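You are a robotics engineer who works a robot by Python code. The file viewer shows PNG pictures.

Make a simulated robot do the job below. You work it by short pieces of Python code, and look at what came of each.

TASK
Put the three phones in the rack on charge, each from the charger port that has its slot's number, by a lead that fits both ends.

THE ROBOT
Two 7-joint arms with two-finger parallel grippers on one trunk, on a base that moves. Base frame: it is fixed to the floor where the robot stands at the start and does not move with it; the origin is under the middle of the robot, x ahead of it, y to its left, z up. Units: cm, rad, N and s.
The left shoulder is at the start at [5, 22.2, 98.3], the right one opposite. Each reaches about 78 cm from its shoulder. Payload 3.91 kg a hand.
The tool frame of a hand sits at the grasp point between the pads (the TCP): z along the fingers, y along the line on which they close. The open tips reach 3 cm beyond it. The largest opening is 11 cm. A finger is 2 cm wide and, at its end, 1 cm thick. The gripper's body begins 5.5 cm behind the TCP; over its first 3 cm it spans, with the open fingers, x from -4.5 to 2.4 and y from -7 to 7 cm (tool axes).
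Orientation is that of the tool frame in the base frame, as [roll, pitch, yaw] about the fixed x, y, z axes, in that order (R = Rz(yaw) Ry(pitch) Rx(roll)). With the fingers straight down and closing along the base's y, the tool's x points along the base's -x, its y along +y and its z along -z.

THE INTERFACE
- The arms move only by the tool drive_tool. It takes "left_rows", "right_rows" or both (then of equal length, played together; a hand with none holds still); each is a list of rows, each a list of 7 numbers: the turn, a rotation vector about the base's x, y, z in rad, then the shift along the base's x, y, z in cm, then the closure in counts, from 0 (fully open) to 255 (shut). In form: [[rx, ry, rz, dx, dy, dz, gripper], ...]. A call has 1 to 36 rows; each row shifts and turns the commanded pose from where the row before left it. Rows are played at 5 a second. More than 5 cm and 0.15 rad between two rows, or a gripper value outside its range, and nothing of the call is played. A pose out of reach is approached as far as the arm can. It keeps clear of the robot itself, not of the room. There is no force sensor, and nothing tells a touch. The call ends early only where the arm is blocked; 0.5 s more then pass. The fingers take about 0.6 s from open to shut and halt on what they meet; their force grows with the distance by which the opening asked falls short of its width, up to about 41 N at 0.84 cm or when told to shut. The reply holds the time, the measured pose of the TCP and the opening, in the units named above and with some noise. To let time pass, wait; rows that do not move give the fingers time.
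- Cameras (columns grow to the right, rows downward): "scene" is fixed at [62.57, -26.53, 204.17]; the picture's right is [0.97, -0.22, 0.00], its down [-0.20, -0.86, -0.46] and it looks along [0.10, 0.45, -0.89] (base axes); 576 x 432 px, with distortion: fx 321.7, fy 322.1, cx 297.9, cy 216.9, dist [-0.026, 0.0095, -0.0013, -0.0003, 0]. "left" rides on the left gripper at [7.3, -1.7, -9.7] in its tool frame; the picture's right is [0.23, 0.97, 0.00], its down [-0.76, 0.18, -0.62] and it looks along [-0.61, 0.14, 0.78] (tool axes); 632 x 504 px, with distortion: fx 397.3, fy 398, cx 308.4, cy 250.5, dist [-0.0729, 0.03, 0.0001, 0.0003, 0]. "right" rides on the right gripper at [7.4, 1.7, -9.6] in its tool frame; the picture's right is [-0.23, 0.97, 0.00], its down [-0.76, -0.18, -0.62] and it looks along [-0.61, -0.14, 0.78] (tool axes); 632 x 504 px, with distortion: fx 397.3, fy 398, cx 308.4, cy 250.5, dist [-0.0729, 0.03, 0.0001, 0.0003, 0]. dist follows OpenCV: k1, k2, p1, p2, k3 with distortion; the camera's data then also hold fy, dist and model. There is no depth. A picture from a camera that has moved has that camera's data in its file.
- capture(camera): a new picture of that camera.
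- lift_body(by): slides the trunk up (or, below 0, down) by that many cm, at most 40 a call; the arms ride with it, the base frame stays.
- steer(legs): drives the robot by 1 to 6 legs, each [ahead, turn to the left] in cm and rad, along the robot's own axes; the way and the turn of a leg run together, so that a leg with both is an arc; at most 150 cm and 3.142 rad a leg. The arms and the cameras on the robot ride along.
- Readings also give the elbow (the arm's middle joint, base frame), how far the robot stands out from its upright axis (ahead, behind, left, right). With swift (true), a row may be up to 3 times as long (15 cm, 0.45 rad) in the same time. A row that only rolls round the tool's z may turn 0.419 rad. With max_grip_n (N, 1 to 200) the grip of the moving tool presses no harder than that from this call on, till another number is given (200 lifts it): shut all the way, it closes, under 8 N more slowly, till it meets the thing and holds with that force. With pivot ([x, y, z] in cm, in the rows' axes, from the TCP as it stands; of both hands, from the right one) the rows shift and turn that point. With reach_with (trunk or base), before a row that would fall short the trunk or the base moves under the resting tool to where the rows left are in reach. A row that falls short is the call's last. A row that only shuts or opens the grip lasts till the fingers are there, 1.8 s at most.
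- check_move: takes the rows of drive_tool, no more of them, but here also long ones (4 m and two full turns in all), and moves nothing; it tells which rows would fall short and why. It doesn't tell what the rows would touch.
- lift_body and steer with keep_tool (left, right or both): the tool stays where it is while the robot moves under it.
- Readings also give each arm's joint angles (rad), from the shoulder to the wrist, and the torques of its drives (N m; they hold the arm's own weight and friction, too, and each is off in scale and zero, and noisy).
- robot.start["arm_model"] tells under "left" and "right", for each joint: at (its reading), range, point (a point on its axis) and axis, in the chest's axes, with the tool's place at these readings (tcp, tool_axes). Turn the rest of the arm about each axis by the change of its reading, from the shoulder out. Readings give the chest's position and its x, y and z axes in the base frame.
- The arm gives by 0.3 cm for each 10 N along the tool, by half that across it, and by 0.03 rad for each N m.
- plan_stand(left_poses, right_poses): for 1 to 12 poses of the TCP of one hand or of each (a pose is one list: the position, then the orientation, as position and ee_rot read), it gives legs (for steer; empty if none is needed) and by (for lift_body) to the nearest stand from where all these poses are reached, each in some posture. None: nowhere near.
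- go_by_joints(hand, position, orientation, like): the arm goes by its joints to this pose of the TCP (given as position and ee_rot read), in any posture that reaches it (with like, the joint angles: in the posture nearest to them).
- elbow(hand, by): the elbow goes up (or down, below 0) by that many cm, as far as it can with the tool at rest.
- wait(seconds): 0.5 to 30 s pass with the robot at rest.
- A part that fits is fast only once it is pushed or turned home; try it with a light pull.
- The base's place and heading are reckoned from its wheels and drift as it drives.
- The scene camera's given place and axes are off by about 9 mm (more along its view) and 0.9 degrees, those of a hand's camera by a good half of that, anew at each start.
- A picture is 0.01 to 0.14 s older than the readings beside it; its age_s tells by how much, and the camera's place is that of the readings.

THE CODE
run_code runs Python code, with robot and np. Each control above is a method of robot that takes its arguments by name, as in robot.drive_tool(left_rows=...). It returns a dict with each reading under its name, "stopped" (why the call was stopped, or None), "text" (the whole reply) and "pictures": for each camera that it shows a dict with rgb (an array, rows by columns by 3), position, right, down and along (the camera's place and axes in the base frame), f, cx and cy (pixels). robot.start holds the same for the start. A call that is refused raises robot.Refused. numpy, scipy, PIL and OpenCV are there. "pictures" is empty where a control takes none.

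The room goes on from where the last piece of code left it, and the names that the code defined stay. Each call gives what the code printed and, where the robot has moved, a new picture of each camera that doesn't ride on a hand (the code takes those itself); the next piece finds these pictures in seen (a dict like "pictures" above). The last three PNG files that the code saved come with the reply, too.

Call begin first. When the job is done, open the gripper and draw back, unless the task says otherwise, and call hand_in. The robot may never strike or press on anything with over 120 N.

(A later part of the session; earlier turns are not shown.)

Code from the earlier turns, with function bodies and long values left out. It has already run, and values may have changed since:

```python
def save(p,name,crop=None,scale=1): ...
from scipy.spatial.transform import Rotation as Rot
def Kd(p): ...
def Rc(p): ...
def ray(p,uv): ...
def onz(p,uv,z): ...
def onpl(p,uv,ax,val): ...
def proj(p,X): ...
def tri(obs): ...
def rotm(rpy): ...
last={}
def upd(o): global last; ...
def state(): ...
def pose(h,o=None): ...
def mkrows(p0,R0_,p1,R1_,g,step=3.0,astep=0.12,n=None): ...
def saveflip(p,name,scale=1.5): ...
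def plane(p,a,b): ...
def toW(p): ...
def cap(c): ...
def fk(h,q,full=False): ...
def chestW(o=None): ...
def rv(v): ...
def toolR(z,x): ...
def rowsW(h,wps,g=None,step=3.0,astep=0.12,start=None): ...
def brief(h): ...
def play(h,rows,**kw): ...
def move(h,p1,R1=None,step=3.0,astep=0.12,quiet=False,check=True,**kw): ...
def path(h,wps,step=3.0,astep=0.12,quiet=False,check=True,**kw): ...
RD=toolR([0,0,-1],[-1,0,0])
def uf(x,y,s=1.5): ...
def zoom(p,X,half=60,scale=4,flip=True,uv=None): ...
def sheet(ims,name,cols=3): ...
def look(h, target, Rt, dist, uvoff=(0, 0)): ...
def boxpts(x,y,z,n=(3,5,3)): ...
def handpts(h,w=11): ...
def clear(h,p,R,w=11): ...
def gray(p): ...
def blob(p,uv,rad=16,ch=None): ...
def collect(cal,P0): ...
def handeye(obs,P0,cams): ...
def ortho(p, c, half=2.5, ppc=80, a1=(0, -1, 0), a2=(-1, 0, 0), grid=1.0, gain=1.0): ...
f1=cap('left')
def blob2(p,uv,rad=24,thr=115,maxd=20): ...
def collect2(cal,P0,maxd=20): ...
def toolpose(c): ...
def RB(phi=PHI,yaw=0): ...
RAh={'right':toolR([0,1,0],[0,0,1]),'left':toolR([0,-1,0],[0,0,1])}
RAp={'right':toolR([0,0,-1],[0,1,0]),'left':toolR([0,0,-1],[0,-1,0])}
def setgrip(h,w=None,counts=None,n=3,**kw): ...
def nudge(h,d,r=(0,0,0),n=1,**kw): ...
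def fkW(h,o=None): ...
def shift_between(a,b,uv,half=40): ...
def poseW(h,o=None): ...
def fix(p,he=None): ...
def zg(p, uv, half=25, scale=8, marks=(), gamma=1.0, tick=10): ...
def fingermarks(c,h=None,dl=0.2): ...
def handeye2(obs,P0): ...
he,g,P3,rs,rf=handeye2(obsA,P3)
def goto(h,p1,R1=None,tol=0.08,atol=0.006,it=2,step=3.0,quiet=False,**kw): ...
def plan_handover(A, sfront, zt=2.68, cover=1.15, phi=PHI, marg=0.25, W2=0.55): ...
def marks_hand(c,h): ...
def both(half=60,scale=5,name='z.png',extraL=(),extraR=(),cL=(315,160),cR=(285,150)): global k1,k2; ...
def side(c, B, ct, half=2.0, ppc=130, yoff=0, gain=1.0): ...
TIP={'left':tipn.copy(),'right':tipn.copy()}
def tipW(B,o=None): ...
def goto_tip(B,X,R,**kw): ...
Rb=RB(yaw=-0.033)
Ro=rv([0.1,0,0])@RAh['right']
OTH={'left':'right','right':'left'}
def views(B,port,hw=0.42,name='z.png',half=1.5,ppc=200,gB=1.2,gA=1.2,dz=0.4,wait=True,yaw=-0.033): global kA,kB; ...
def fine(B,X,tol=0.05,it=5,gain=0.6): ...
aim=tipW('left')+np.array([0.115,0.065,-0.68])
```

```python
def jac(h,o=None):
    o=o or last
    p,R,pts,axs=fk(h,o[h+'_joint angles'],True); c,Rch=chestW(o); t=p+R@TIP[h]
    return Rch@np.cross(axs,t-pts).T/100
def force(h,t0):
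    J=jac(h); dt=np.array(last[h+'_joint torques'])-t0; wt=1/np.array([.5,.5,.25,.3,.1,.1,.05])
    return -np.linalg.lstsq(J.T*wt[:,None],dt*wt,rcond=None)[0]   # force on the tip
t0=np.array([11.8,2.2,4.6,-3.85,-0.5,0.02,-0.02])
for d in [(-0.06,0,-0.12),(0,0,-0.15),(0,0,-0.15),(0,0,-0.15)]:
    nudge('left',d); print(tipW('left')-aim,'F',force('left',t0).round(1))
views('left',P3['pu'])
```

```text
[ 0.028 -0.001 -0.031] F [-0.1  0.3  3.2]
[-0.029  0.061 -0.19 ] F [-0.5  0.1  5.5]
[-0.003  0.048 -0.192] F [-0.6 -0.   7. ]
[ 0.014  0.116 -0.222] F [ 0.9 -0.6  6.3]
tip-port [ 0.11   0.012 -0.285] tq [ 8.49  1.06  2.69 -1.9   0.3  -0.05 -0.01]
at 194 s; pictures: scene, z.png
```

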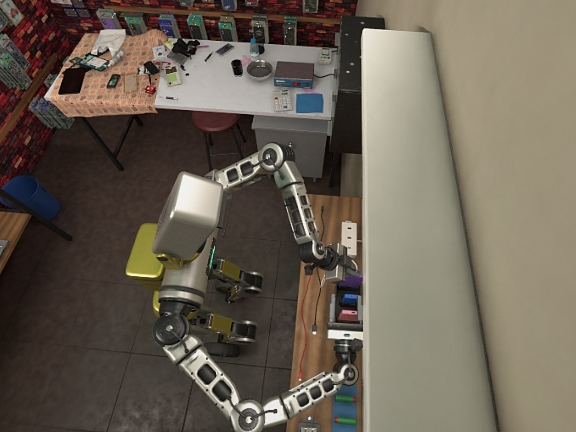

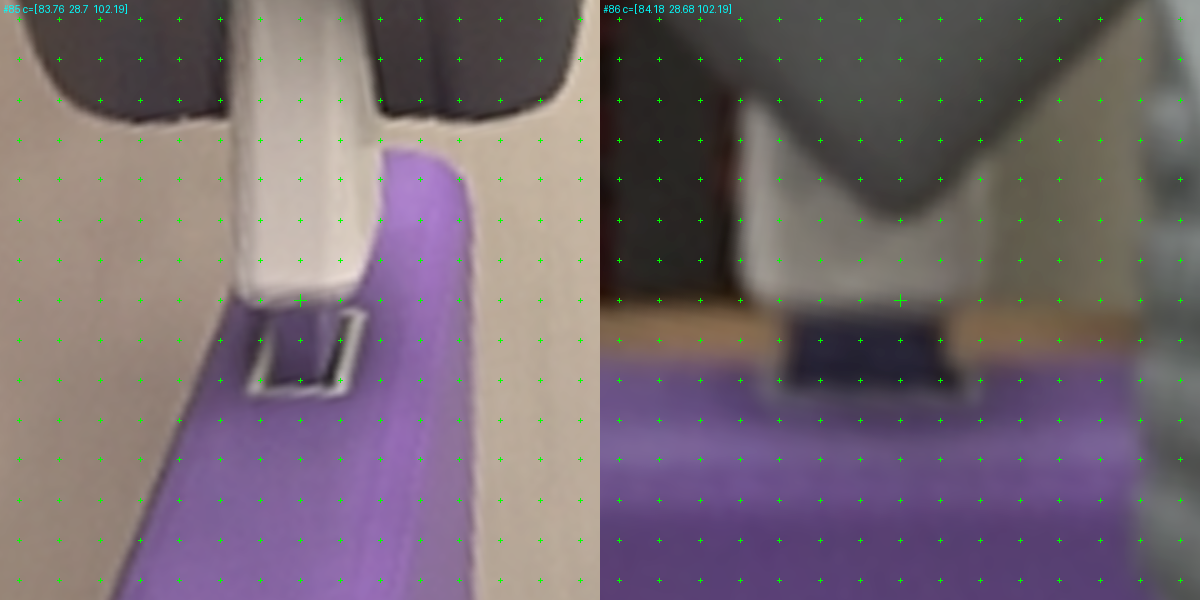

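```python
for i in range(9):
    nudge('left',(0,0,-0.13)); F=force('left',t0); print(tipW('left')-aim,'F',F.round(1),last['left_gripper_width'])
    if F[2]>19: break
views('left',P3['pu'])
```

```text
[ 0.038  0.107 -0.24 ] F [-0.4 -0.1  7.9] 0.55
[ 0.006  0.077 -0.244] F [ 0.1 -0.4  8.8] 0.55
[ 0.003  0.079 -0.316] F [-0.9 -0.1 10.7] 0.55
[ 0.019  0.116 -0.662] F [-0.2 -0.2  8.2] 0.55
[ 0.027  0.074 -0.617] F [-0.6  0.1  9.8] 0.55
[ 0.023  0.042 -0.682] F [-0.4  0.3 11.2] 0.55
[ 0.122  0.047 -0.489] F [ 0.9 -0.3 13.6] 0.55
[ 0.128  0.032 -0.475] F [-0.4  0.5 15.2] 0.55
[ 0.101  0.021 -0.53 ] F [ 0.4  0.1 17.9] 0.55
tip-port [ 0.206  0.026 -0.658] tq [ 2.96 -0.43 -0.23  1.16  1.66  0.26  0.01]
at 198 s; pictures: scene, z.png
```

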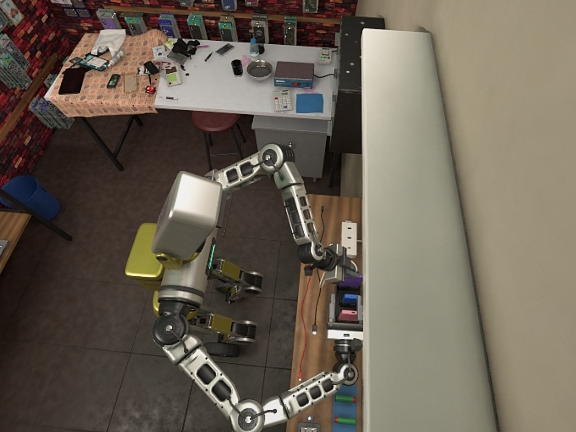

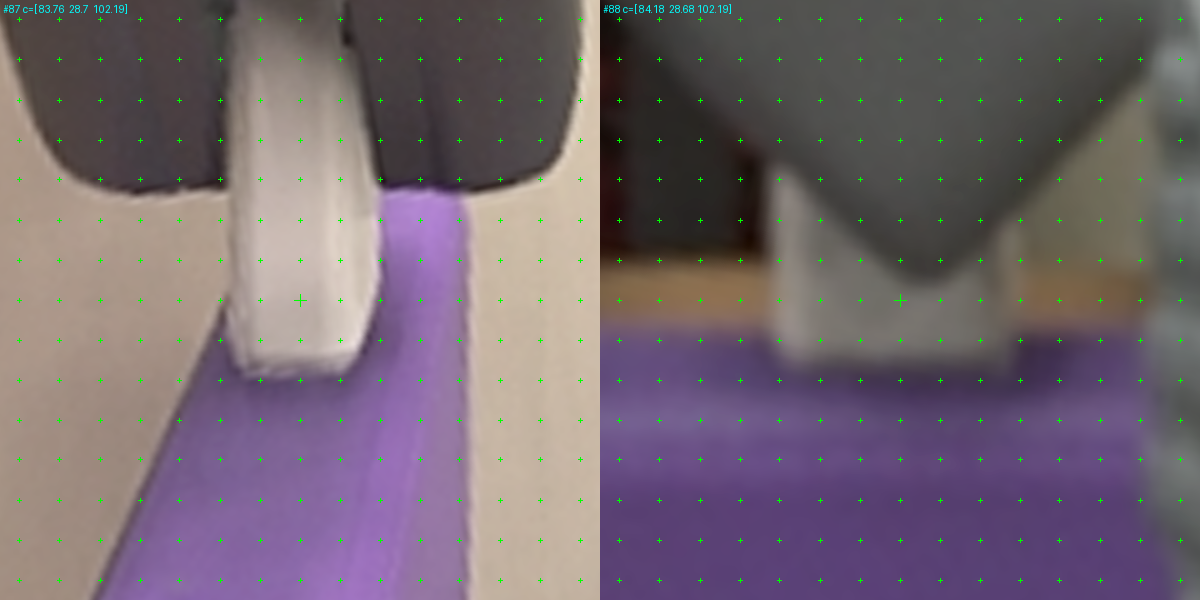

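```python
def unload(B,t0,lim=2.5):
    for i in range(14):
        F=force(B,t0)
        if F[2]<lim: break
        nudge(B,(0,0,float(np.clip(F[2]*0.03,0.1,0.3))))
    print('unloaded',i,force(B,t0).round(1),tipW(B))
unload('left',t0)
setgrip('left',2.2)
p,R=poseW('left'); goto('left',p+np.array([-3,0,1.5]),step=0.8,it=0)
views('left',P3['pu'])
goto('left',p+np.array([-9,0,3]),step=1.5,it=0)
state(); k1=cap('left');k2=cap('right'); saveflip(k1,'l.png'); save(k2,'r.png',None,1.3)
```

```text
unloaded 4 [ 1.7 -0.4  2.4] [ 84.294  28.71  101.097]
left width 2.17 None
left p [ 79.839  28.738 106.542] z [ 0.708 -0.023 -0.706] x [-0.706  0.024 -0.708] w 2.17 q [ 2.274  0.197 -2.105  1.78   1.351 -1.04   1.648] elb [ 57.  54. 130.] stop None
tip-port [-2.896 -0.022  0.559] tq [10.79  1.75  4.63 -3.88 -0.56 -0.03 -0.03]
left p [ 73.802  28.797 108.189] z [ 0.707 -0.024 -0.707] x [-0.707  0.021 -0.707] w 2.17 q [ 2.384  0.229 -2.044  1.979  1.396 -1.117  1.77 ] elb [ 55.  55. 133.] stop None
at 205 s; pictures: scene, z.png, l.png, r.png
```

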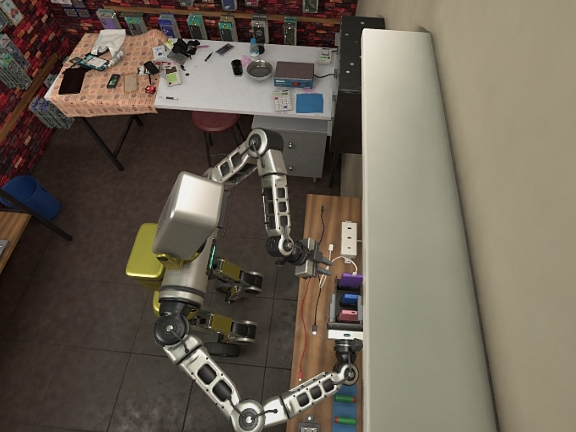

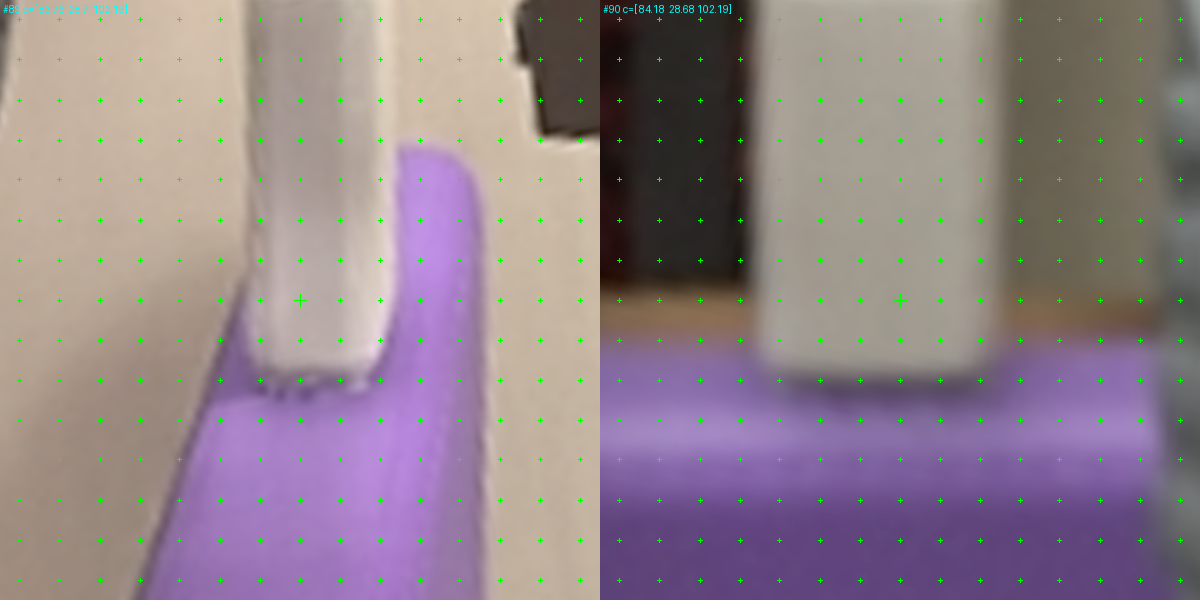

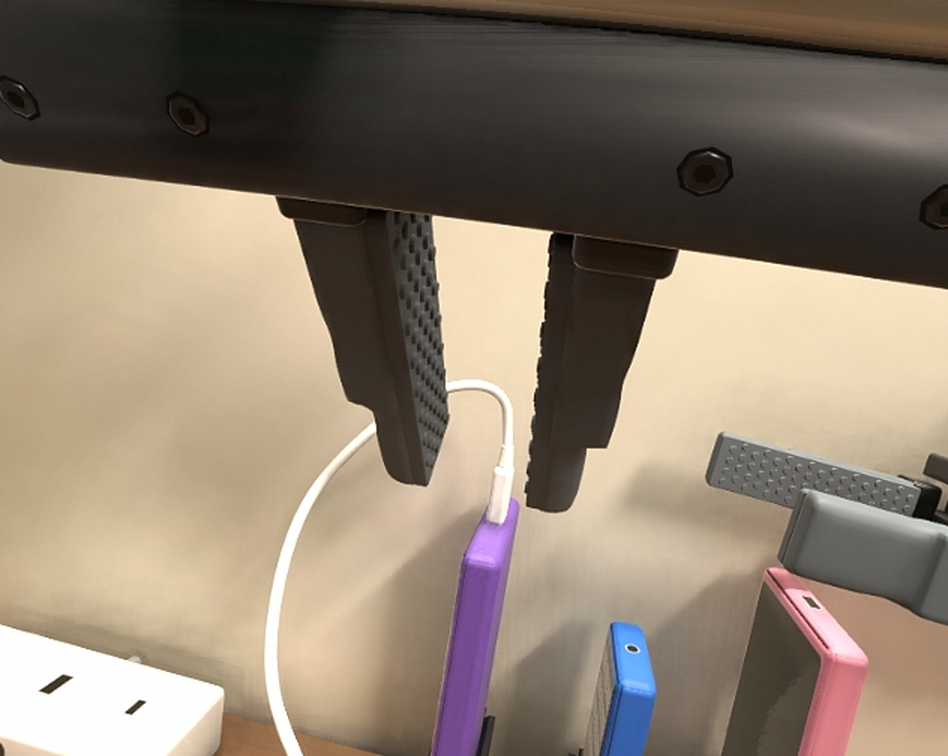

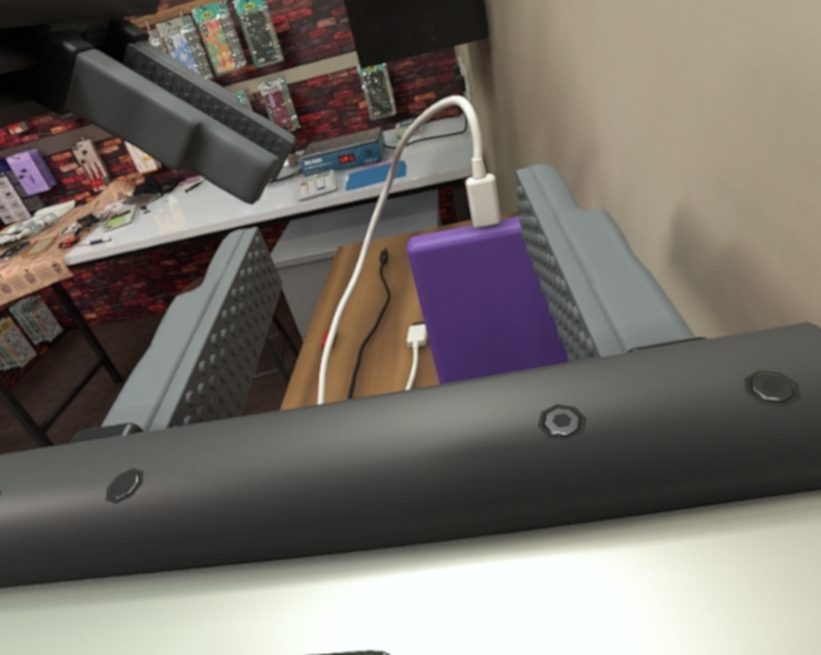

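```python
path('right',[([76,10,108],Ro),([70,2,110],rv([-0.8,0,0])@RAh['right'])],step=2.5)
path('left',[([66,30,112],RB()),([66,42,108],RD)],step=2.5)
setgrip('left',11)
state(); k1=cap('left'); saveflip(k1,'l.png')
```

```text
right p [ 69.869   1.896 110.001] z [ 0.007  0.696 -0.718] x [0.003 0.718 0.696] w 7.01 q [ 1.955  1.227 -1.688  1.67  -0.733  1.438 -1.087] elb [ 44. -22. 117.] stop None
left p [ 66.166  42.013 107.913] z [-0.005 -0.003 -1.   ] x [-1.    -0.002  0.005] w 2.17 q [ 2.295  0.675 -1.948  1.918  2.129 -1.496  1.127] elb [ 52.  67. 128.] stop None
left width 10.97 None
at 213 s; pictures: scene, l.png
```

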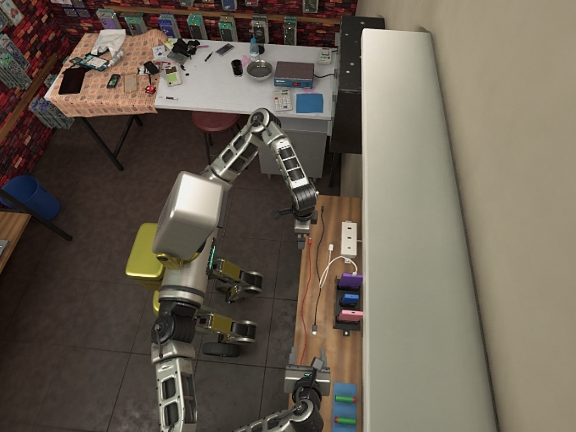

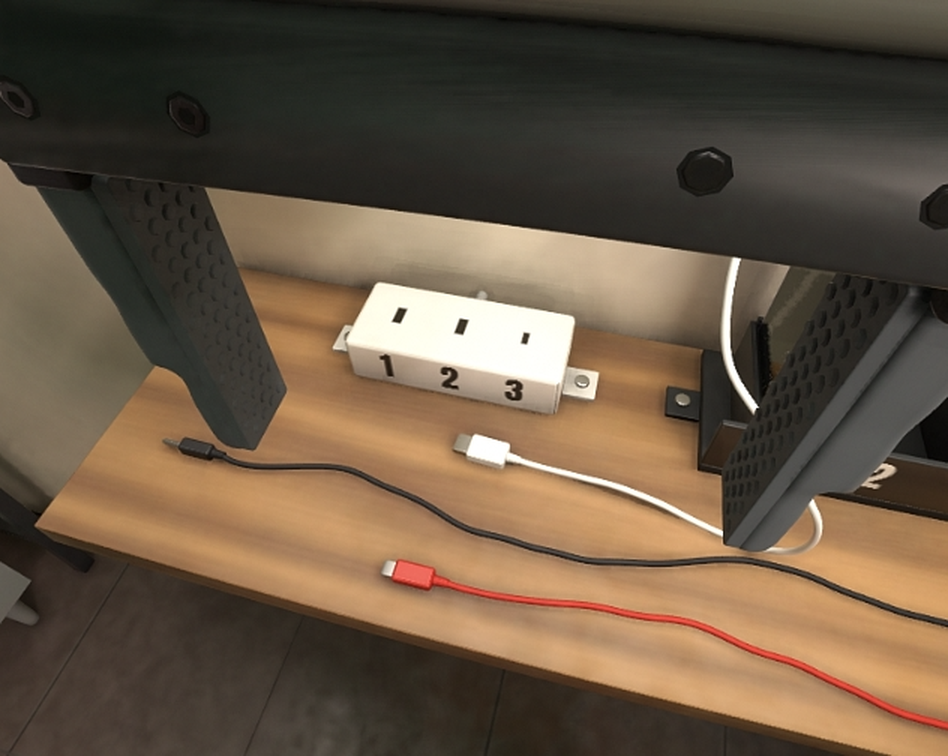

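```python
move('left',[62,48,116],RD)
move('right',[62,8,116],rv([0,0,-0.6])@RD)
o=upd(robot.steer(legs=[[-10,0],[0,0.95],[17.2,0],[0,-0.942]])); print(o['stopped'],o['robot x, y, heading'],chestW()); brief('left');brief('right')
move('left',[72,50,106],RD); state(); m1=cap('left'); saveflip(m1,'l.png')
```

```text
left p [ 61.872  47.934 116.128] z [ 0.006 -0.001 -1.   ] x [-1.    -0.001 -0.006] w 10.97 q [ 2.496  0.862 -1.88   1.936  2.257 -1.751  1.056] elb [ 47.  72. 128.] stop None
right p [ 62.16    8.035 116.156] z [-0.001 -0.006 -1.   ] x [-0.828  0.561 -0.002] w 7.01 q [ 2.269  0.866 -1.614  1.909 -0.967  1.873 -1.431] elb [ 48. -15. 126.] stop None
None [39.32, 31.42, -0.352] (array([ 28.253,  42.064, 112.18 ]), array([[ 0.999,  0.036,  0.   ],
       [-0.036,  0.999,  0.   ],
       [ 0.   , -0.   ,  1.   ]]))
left p [ 62.628  60.775 115.957] z [ 0.003 -0.002 -1.   ] x [-0.999  0.033 -0.003] w 10.97 q [ 2.489  0.857 -1.876  1.929  2.257 -1.752  1.047] elb [ 48.  85. 128.] stop None
right p [ 61.63   20.965 116.07 ] z [-0.001 -0.003 -1.   ] x [-0.811  0.584 -0.001] w 7.01 q [ 2.269  0.869 -1.611  1.909 -0.965  1.874 -1.428] elb [ 48.  -2. 126.] stop None
left p [ 72.093  50.095 105.943] z [-0.005  0.003 -1.   ] x [-1.     0.001  0.005] w 10.97 q [ 2.171  0.456 -1.948  1.649  2.101 -1.464  1.094] elb [ 58.  75. 127.] stop None
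at 226 s; pictures: scene, l.png
```

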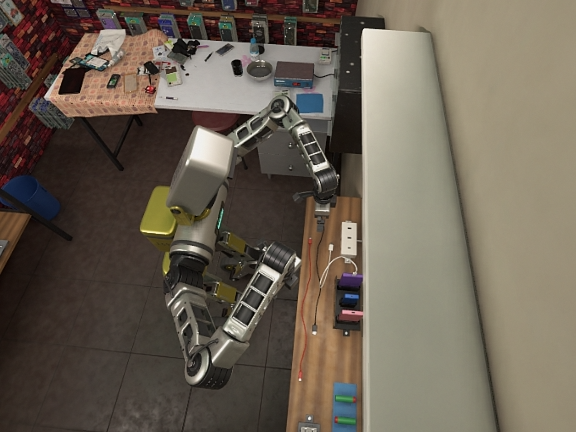

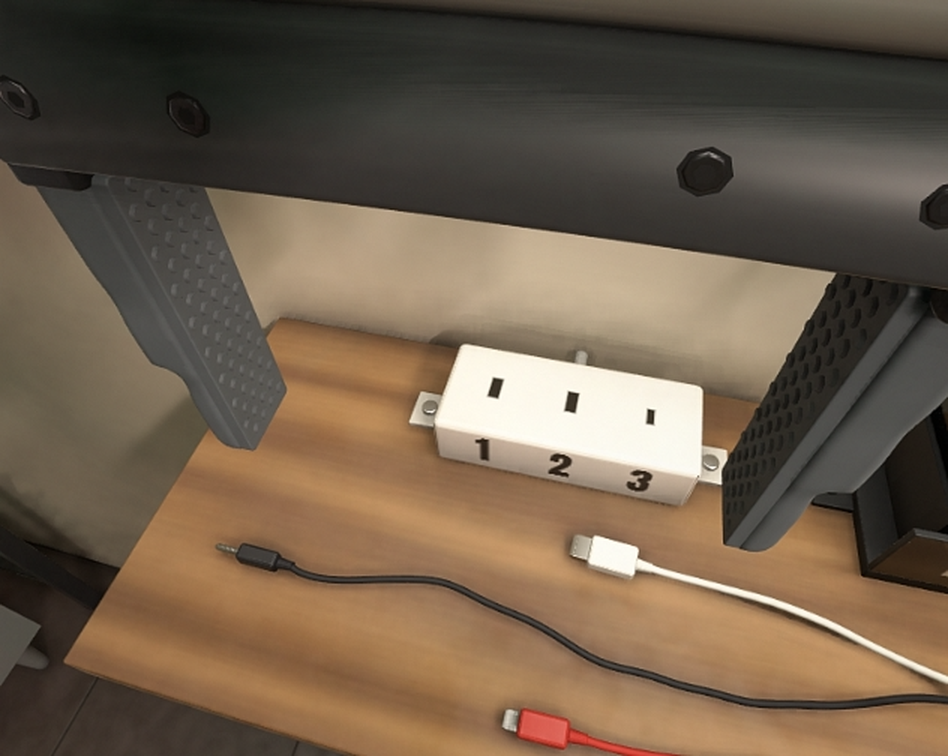

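```python
PORT={}
for n in('p1','p2','p3'):
    uv=blob2(m1,proj(fix(m1),P3[n]),maxd=25); PORT[n]=onz(fix(m1),uv,89.5); print(n,PORT[n],PORT[n]-P3[n])
X=onz(fix(m1),uf(613,553),86.8); print('whA',X)
setgrip('left',3.2)
goto('left',[74,52,103],RAp['left'],it=0)
goto('left',[X[0],X[1]+4,94],RAp['left'],step=2,it=0)
goto('left',[X[0],X[1]+1.5,92.5],RAp['left'],step=1,it=0); state(); m2=cap('left'); save(m2,'l.png',None,1.3)
sheet([ortho(m1,X),ortho(m2,X)],'z.png')
```

```text
p1 [84.643 52.357 89.5  ] [-0.226  0.468  0.209]
p2 [84.566 48.159 89.5  ] [-0.172  0.491  0.137]
p3 [84.482 43.949 89.5  ] [-0.141  0.489  0.1  ]
whA [77.729 44.873 86.8  ]
left width 3.17 None
left p [ 73.976  52.099 103.074] z [ 0.002  0.007 -1.   ] x [ 0.004 -1.    -0.007] w 3.17 q [ 2.286  0.401 -2.234  1.639  2.225 -1.267  2.52 ] elb [ 56.  73. 130.] stop None
left p [77.676 48.931 94.089] z [ 0.003 -0.001 -1.   ] x [ 0.003 -1.     0.001] w 3.17 q [ 2.028  0.276 -2.232  1.466  2.11  -1.147  2.532] elb [ 61.  70. 124.] stop None
left p [77.777 46.374 92.477] z [-0.006  0.    -1.   ] x [-0.005 -1.    -0.   ] w 3.17 q [ 1.972  0.201 -2.215  1.4    2.108 -1.143  2.548] elb [ 62.  68. 122.] stop None
at 233 s; pictures: scene, l.png, z.png
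```

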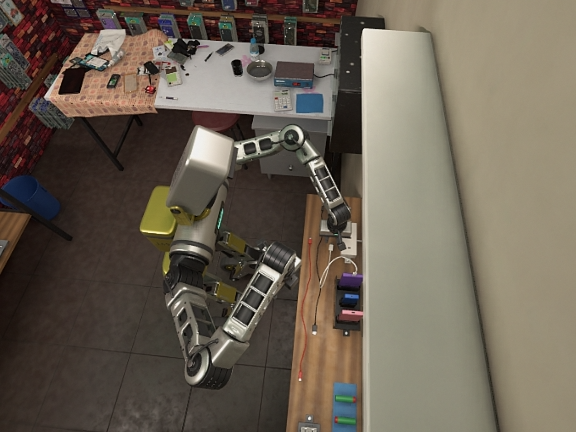

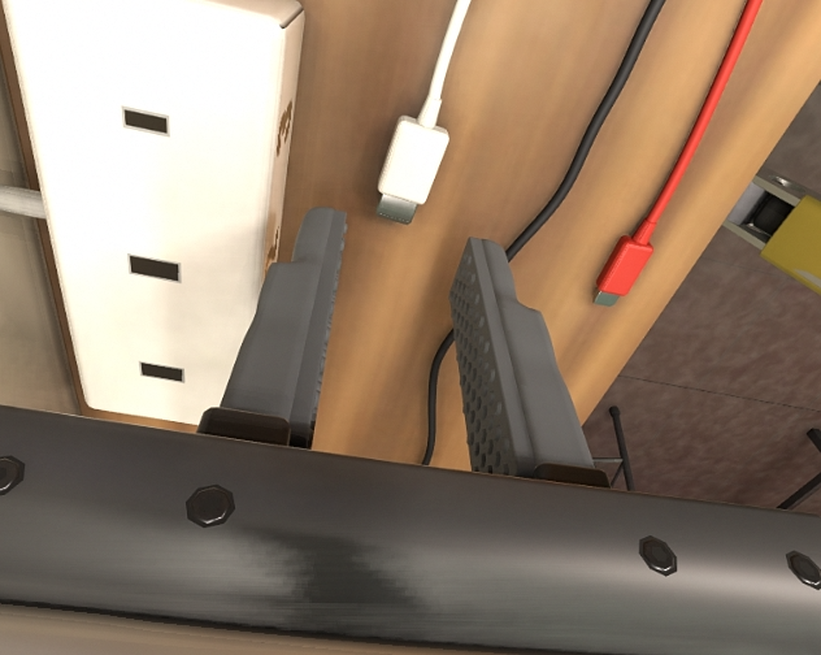

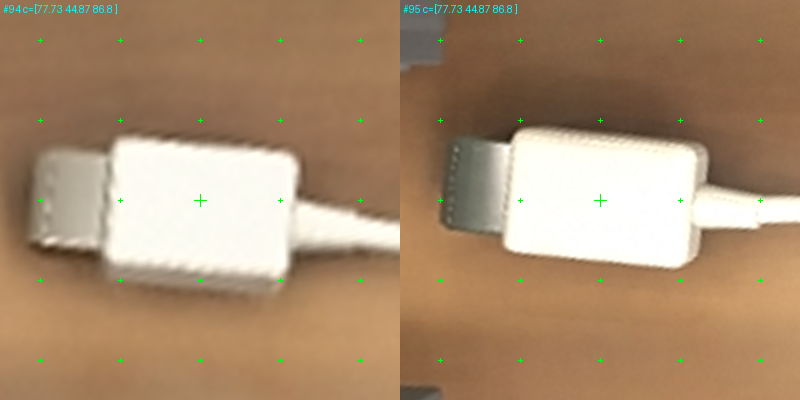

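```python
def tq(h): return np.array(last[h+'_joint torques'])
def pick(h,c,d,L,cover=1.12,ztab=89.0,gf=25,R=None):
    d=np.array([d[0],d[1],0.]); d/=np.linalg.norm(d)
    if R is None: R=toolR([0,0,-1],-d)
    p=np.array([c[0],c[1],0])+d*(L/2-cover+1.0); p[2]=ztab+1.5
    goto(h,p,R,step=1.0,it=1,quiet=True)
    p[2]=ztab+0.55; goto(h,p,R,step=0.5,it=1)
    ts=[tq(h)]
    for i in range(12):
        e=(p-poseW(h)[0])*0.4; q=nudge(h,(e[0],e[1],-0.1)); F=force(h,np.mean(ts,0)); print(q,F.round(1))
        if q[2]>ztab+0.25: ts.append(tq(h))
        if q[2]<ztab+0.05 or (F[2]>2.5 and q[2]<ztab+0.25): break
    setgrip(h,counts=255,n=8,max_grip_n=gf)
    ims=[zg(cap(h),(300,175),60,4)]
    for i in range(2):
        q=nudge(h,(0,0,0.5),n=2); print(q,last[h+'_gripper_width'])
    ims.append(zg(cap(h),(300,175),60,4)); sheet(ims,'z.png')
pick('left',(77.72,44.87),(0.1,1),2.35)
```

```text
left p [77.823 45.874 89.538] z [ 0.002 -0.001 -1.   ] x [-0.104 -0.995  0.001] w 3.17 q [ 1.906  0.185 -2.218  1.388  2.051 -1.098  2.478] elb [ 63.  67. 121.] stop None
[77.945 45.988 89.385] [-0.   0.2  0.2]
[77.831 45.932 89.402] [-0.2  0.2 -0.1]
[77.856 45.947 89.339] [-0.4  0.1  0.7]
[77.836 45.935 89.205] [-0.   0.3  0.3]
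[77.839 45.969 89.069] [ 0.4 -0.1 -0.4]
[77.817 45.902 88.945] [-0.2  0.3 -0.2]
left width 1.53 None
[77.786 45.939 89.383] 1.53
[77.78  45.721 90.064] 1.53
at 243 s; pictures: scene, z.png
```

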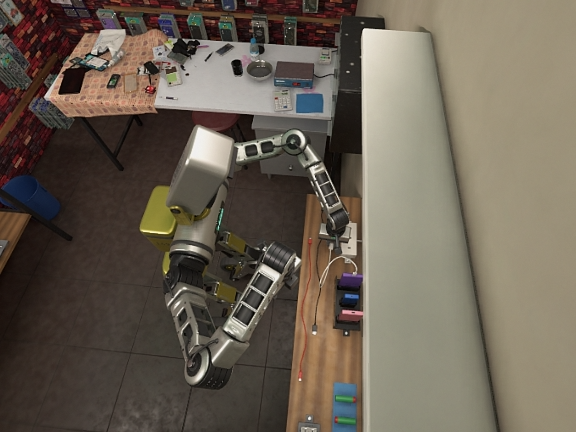

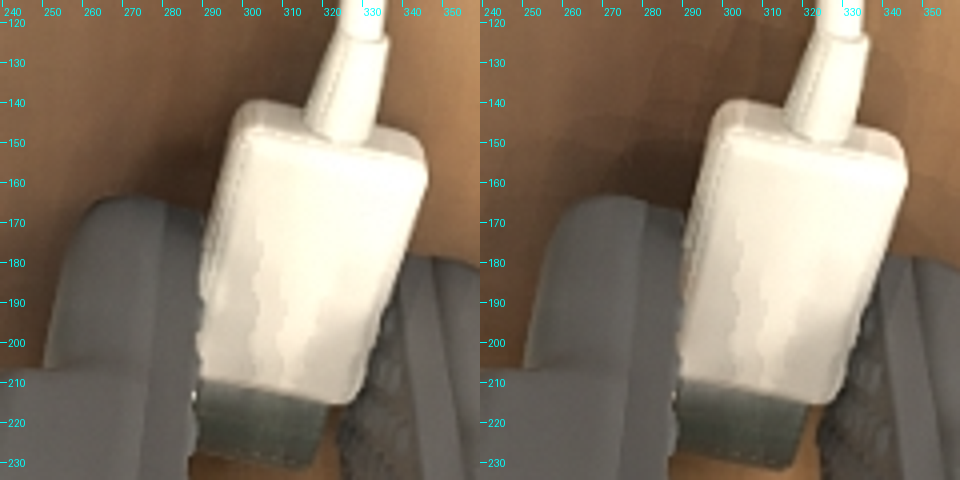

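```python
R0=poseW('left')[1]
goto('left',[77.5,46.5,94],R0,step=0.8,it=0,quiet=True)
goto('left',[76.5,49,98],rv([-0.6,0,0])@RAp['left'],step=1.0,it=0,quiet=True)
goto('left',[76,52,101],RAh['left'],step=1.0)
setgrip('right',2.4)
corner=plan_handover('left',0,zt=2.63,W2=0.76); pB=corner-RB()@np.array([1,0,3.]); print(corner,pB)
if last['left_gripper_width']>1.3:
    goto('right',[64,36,113],RB(),it=0)
    goto('right',pB-RB()[:,2]*5,RB(),step=2.0)
state(); k1=cap('left');k2=cap('right'); save(k1,'l.png',None,1.3); saveflip(k2,'r.png',1.3)
```

```text
left p [ 76.008  51.957 101.032] z [-0.    -1.    -0.001] x [ 0.002 -0.001  1.   ] w 1.53 q [ 0.942  0.909 -1.042  1.588  2.761 -0.96   1.59 ] elb [ 52.  86. 102.] stop None
right width 2.38 None
[ 76.002  49.306 101.524] [ 74.588  49.306 104.352]
right p [ 64.052  35.983 112.967] z [ 0.709  0.003 -0.705] x [-0.705 -0.003 -0.709] w 2.38 q [ 2.299  0.466 -1.613  2.278 -1.663  1.525 -1.356] elb [ 53.   7. 130.] stop None
right p [ 71.02   49.279 107.876] z [ 0.707 -0.002 -0.707] x [-0.707  0.001 -0.707] w 2.38 q [ 2.128 -0.012 -1.733  1.784 -1.834  1.445 -1.337] elb [ 58.  21. 128.] stop None
at 258 s; pictures: scene, l.png, r.png
```

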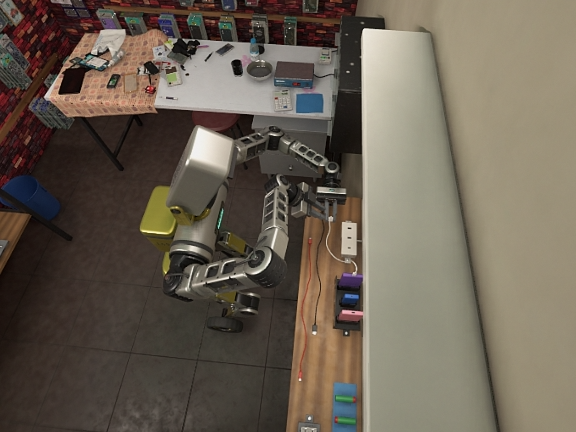

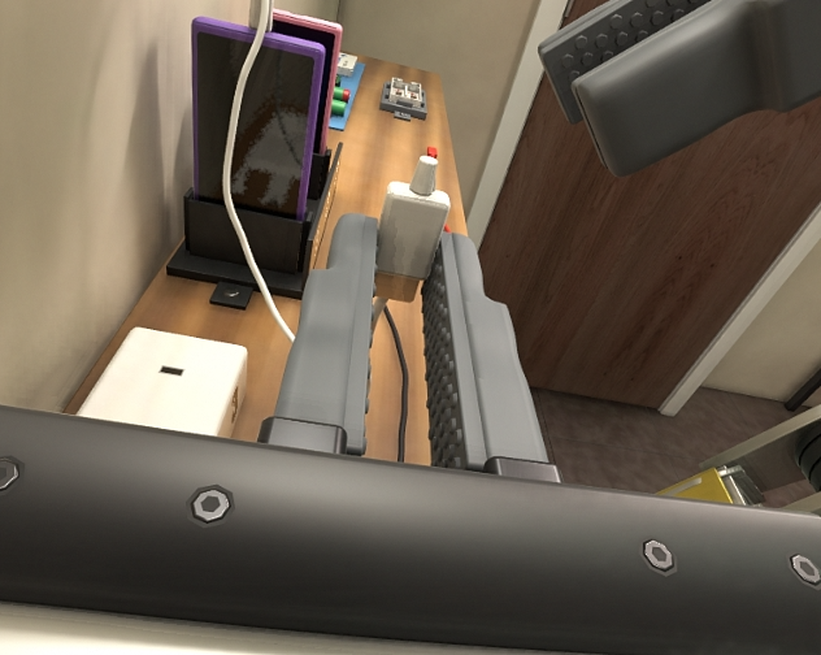

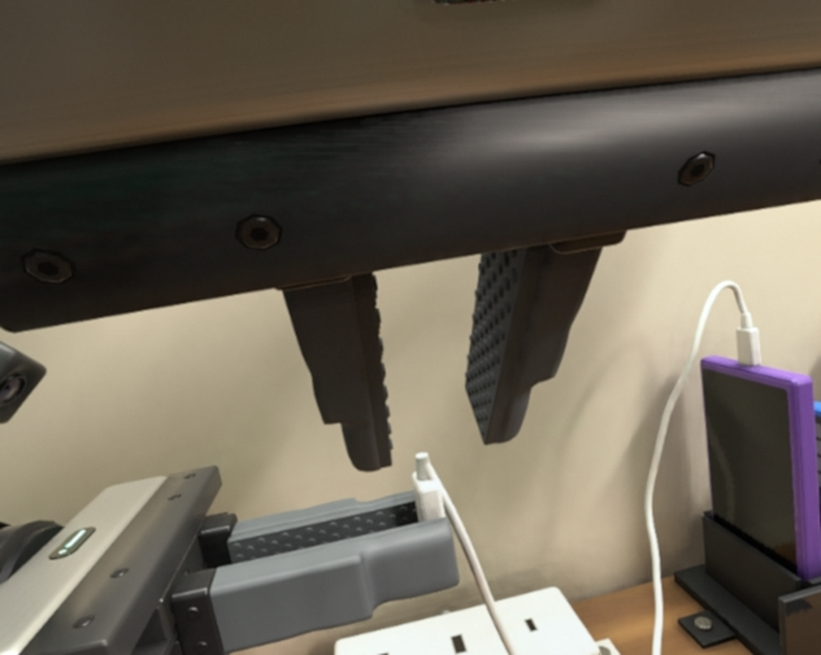

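```python
goto('right',[62,40,110],RB(),it=0)
def arc(h,P,R1,P1=None,n=None,off=None,step=1.5,astep=0.1):
    # turn to R1 about the point P (rides with the tool), which goes to P1
    p,R=poseW(h); P=np.array(P,float); P1=P if P1 is None else np.array(P1,float); loc=R.T@(P-p); r=Rot.from_matrix(R1@R.T).as_rotvec()
    n=n or max(1,int(np.ceil(np.linalg.norm(r)/0.3))); wps=[]
    for i in range(1,n+1):
        Ri=rv(r*i/n)@R; wps.append((P+(P1-P)*i/n-Ri@loc,Ri))
    return path(h,wps,step=step,astep=astep)
arc('left',corner,RAp['left'],[76,49.5,100])
state(); k1=cap('left');k2=cap('right'); save(k1,'l.png',None,1.3); saveflip(k2,'r.png',1.3)
```

```text
right p [ 62.106  40.161 109.994] z [ 0.706  0.004 -0.708] x [-0.708  0.001 -0.706] w 2.38 q [ 2.262  0.274 -1.616  2.269 -1.696  1.548 -1.169] elb [ 55.  13. 131.] stop None
left p [ 75.976  49.967 102.861] z [ 0.006  0.    -1.   ] x [-0.002 -1.    -0.   ] w 1.53 q [ 1.792  0.464 -1.566  1.522  1.759 -1.681  2.674] elb [ 61.  75. 118.] stop None
at 264 s; pictures: scene, l.png, r.png
```

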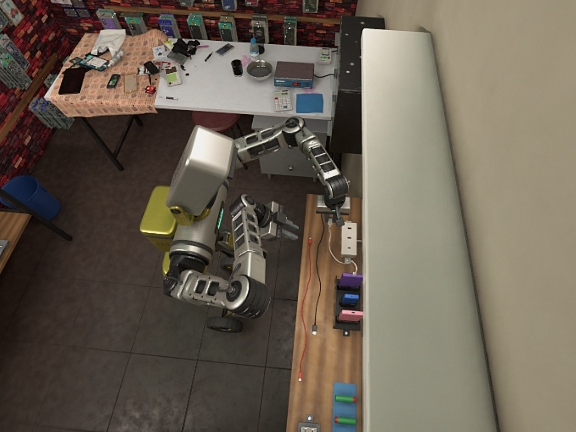

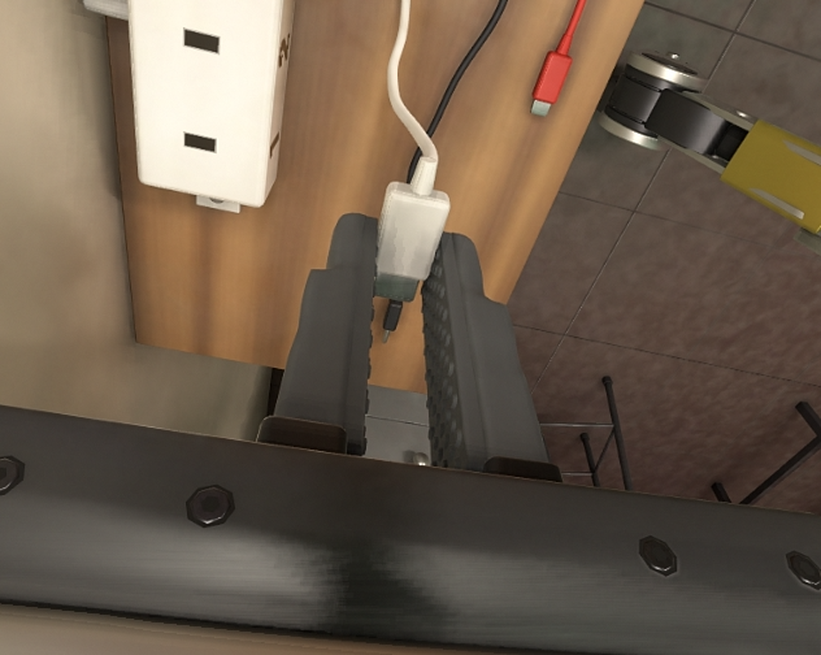

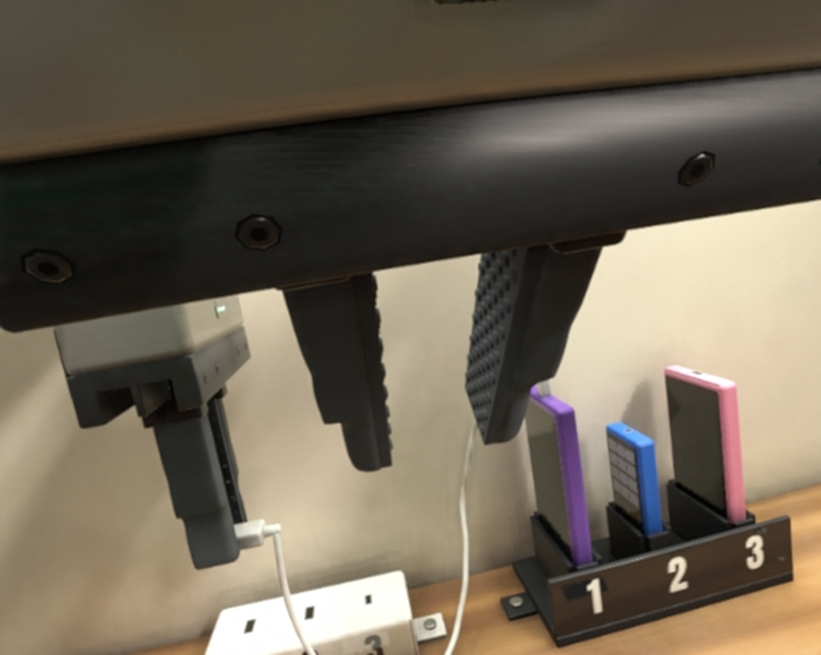

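```python
RBl={'right':rv([np.pi/2,0,0])@RB(),'left':rv([-np.pi/2,0,0])@RB()}
corner=plan_handover('left',0,zt=2.58,W2=0.76); Rh=RBl['right']; pB=corner-Rh@np.array([1,0,3.]); print(corner,pB)
goto('right',[64,37,103],Rh,it=0)
goto('right',pB-Rh[:,2]*3,Rh,step=1.5)
both(75,5,extraL=[corner],extraR=[corner],cL=(330,140),cR=(290,130)); save(k1,'l.png',None,1.3); saveflip(k2,'r.png',1.3)
```

```text
[ 75.993  49.468 100.282] [ 74.578  46.64  100.282]
CHECK: right hand would fall short: row 6, 7, 8, 9, 10, 11, 12, 13, 14 (row 6: joint 4 at its end (1 is at the shoulder); short by 0.7 cm and 0.122 rad; the last pose is in reach with the trunk moved by 5.0 cm; with reach_with the robot looks for a place from which the rows are in reach)
right p [ 62.118  40.006 109.975] z [ 0.705  0.004 -0.709] x [-0.709  0.001 -0.705] w 2.38 q [ 2.26   0.276 -1.618  2.271 -1.698  1.546 -1.169] elb [ 55.  13. 131.] stop None
right p [ 72.378  44.417 100.306] z [ 0.703  0.712 -0.002] x [-0.712  0.703  0.005] w 2.38 q [ 0.316  0.269 -0.675  2.157 -2.798  0.623 -1.438] elb [43. 13. 85.] stop None
at 270 s; pictures: scene, z.png, l.png, r.png
```

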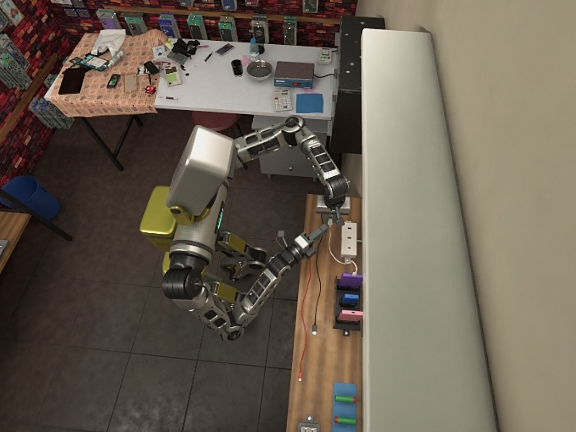

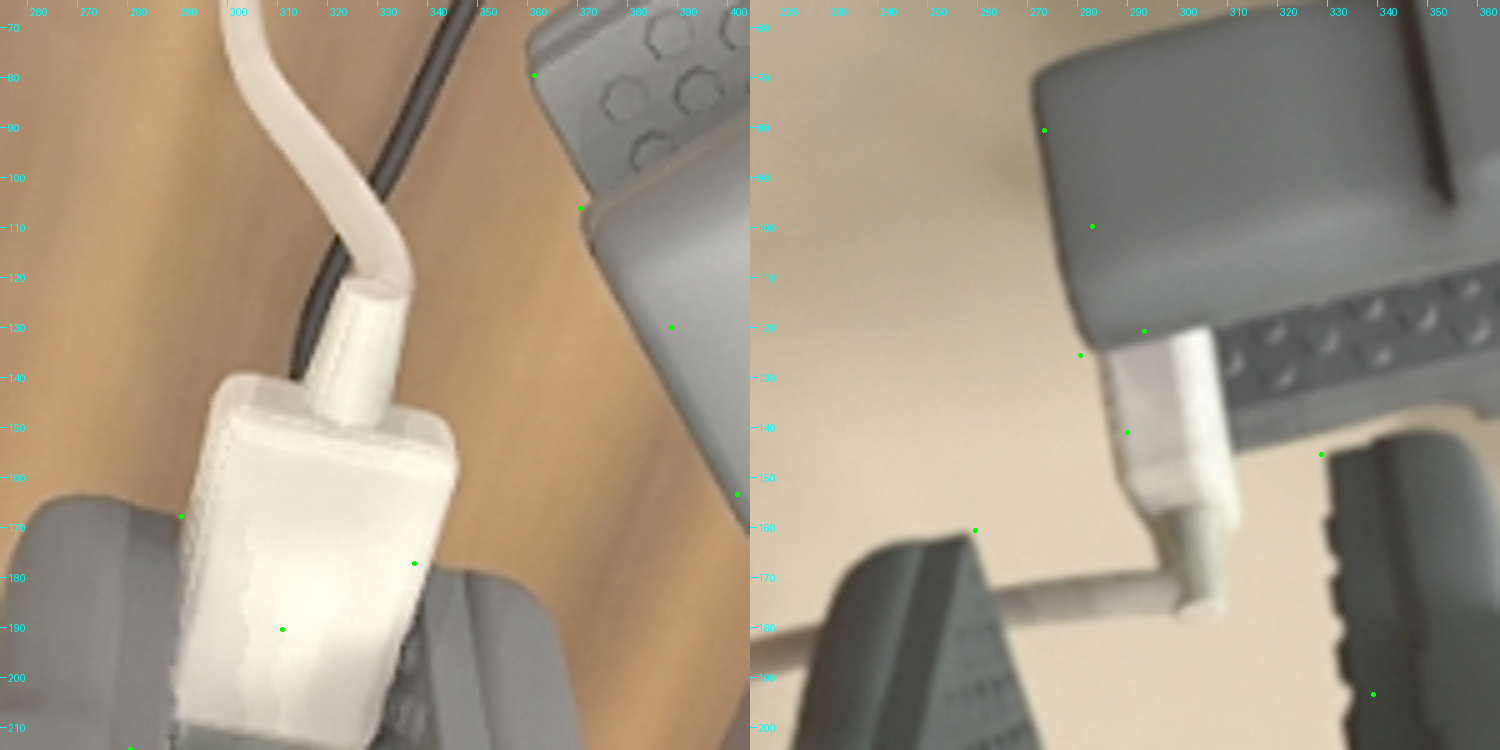

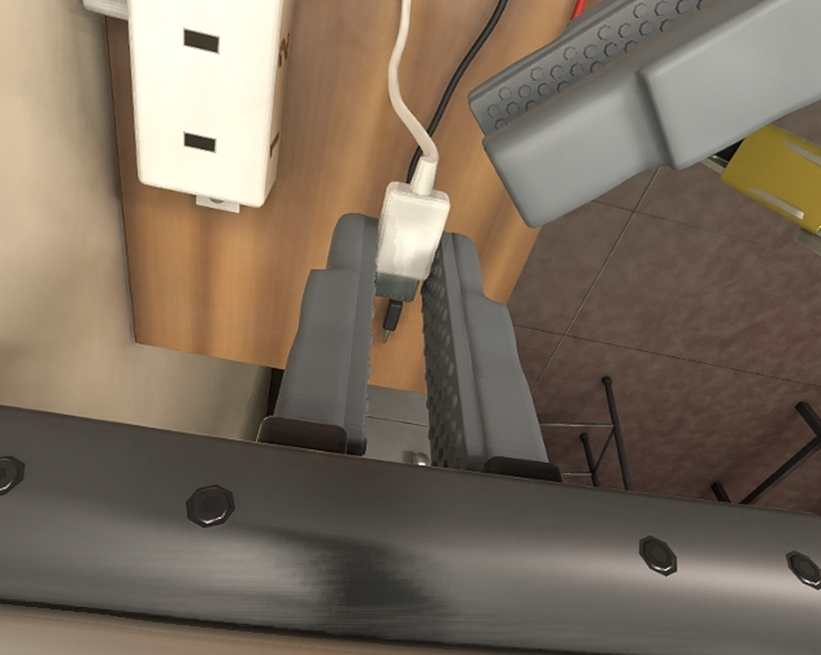

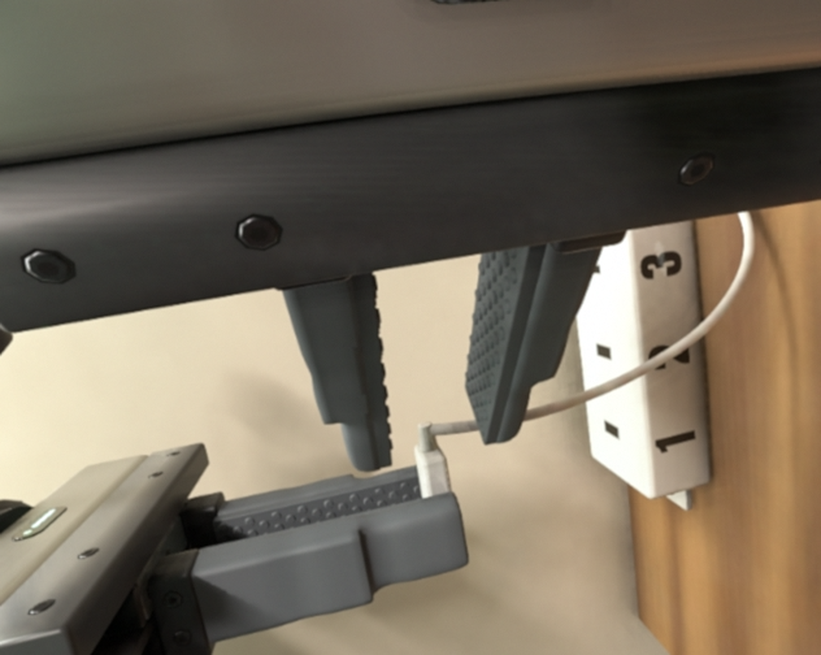

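```python
corner=plan_handover('left',0,zt=2.52,W2=0.76); pB=corner-Rh@np.array([1,0,3.])
goto('right',pB,Rh,step=0.5)
both(75,5,extraL=[corner],extraR=[corner],cL=(320,160),cR=(290,160)); brief('left')
```

```text
right p [ 74.54   46.677 100.294] z [0.708 0.706 0.004] x [-0.706  0.708  0.   ] w 2.38 q [ 0.314  0.112 -0.63   2.047 -2.759  0.639 -1.604] elb [44. 17. 84.] stop None
left p [ 75.934  49.953 102.831] z [ 0.004 -0.003 -1.   ] x [-0.003 -1.     0.003] w 1.53 q [ 1.806  0.466 -1.587  1.524  1.775 -1.665  2.67 ] elb [ 61.  75. 119.] stop None
at 273 s; pictures: scene, z.png
```

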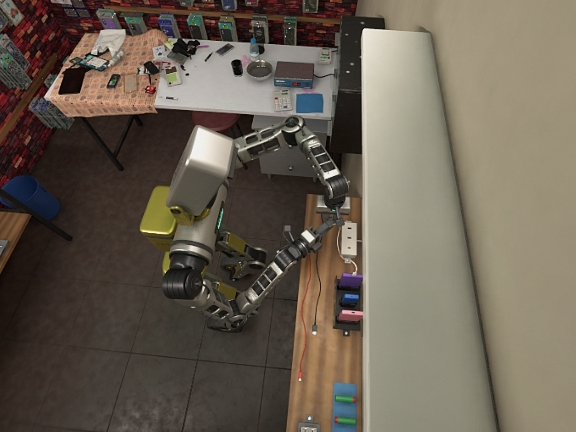

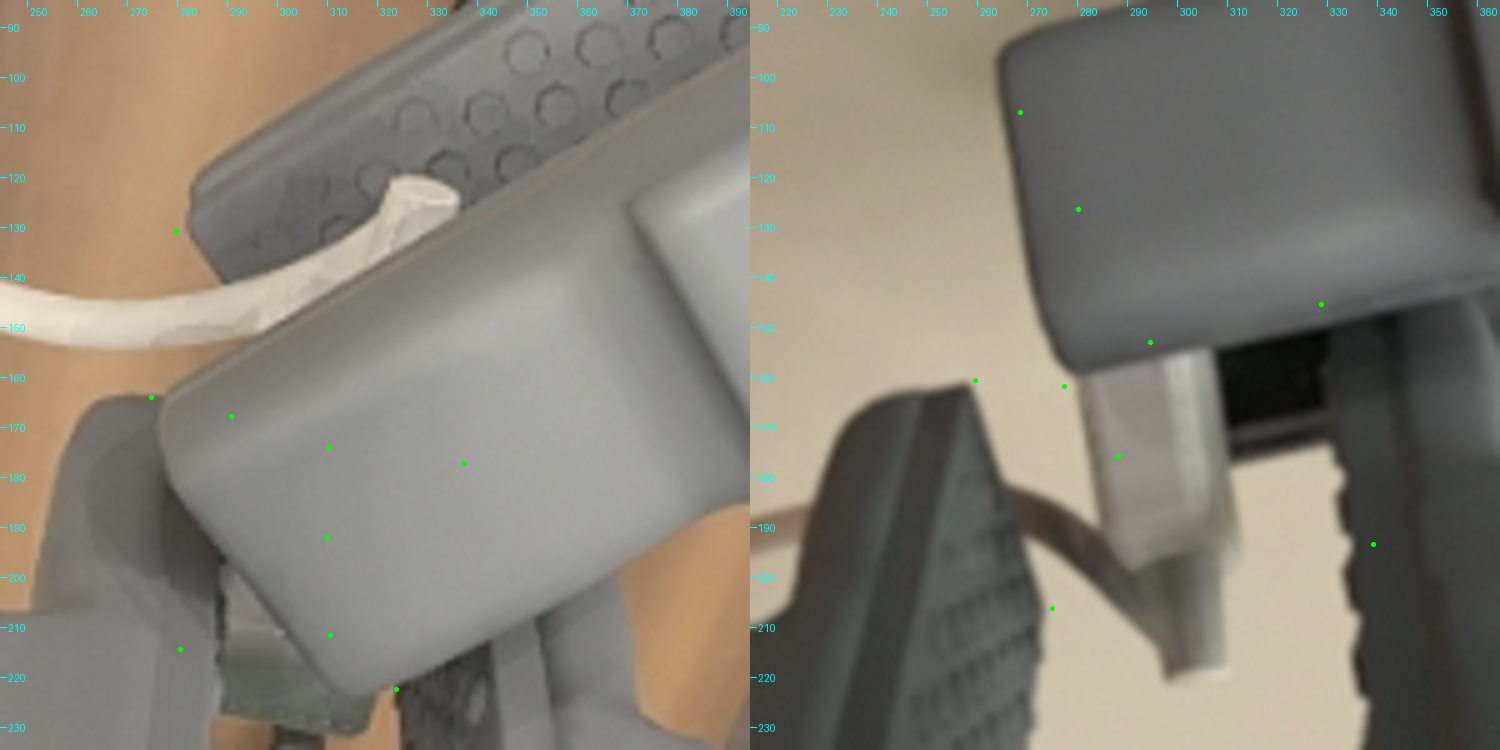

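```python
goto('right',pB-Rh[:,2]*3.5,Rh,step=1,it=0,quiet=True)
setgrip('right',7.5)
state(); ka=cap('left')
goto('right',pB-Rh[:,0]*0.1,Rh,step=0.7)
state(); kb=cap('left'); kc=cap('right')
sheet([zg(ka,(320,120),110,3),zg(kb,(320,120),110,3),zg(kc,(240,160),110,3)],'z.png')
```

```text
right width 7.5 None
right p [ 74.638  46.565 100.228] z [ 0.712  0.702 -0.001] x [-0.702  0.712  0.002] w 7.5 q [ 0.314  0.112 -0.628  2.047 -2.765  0.644 -1.597] elb [43. 17. 84.] stop None
at 279 s; pictures: scene, z.png
```

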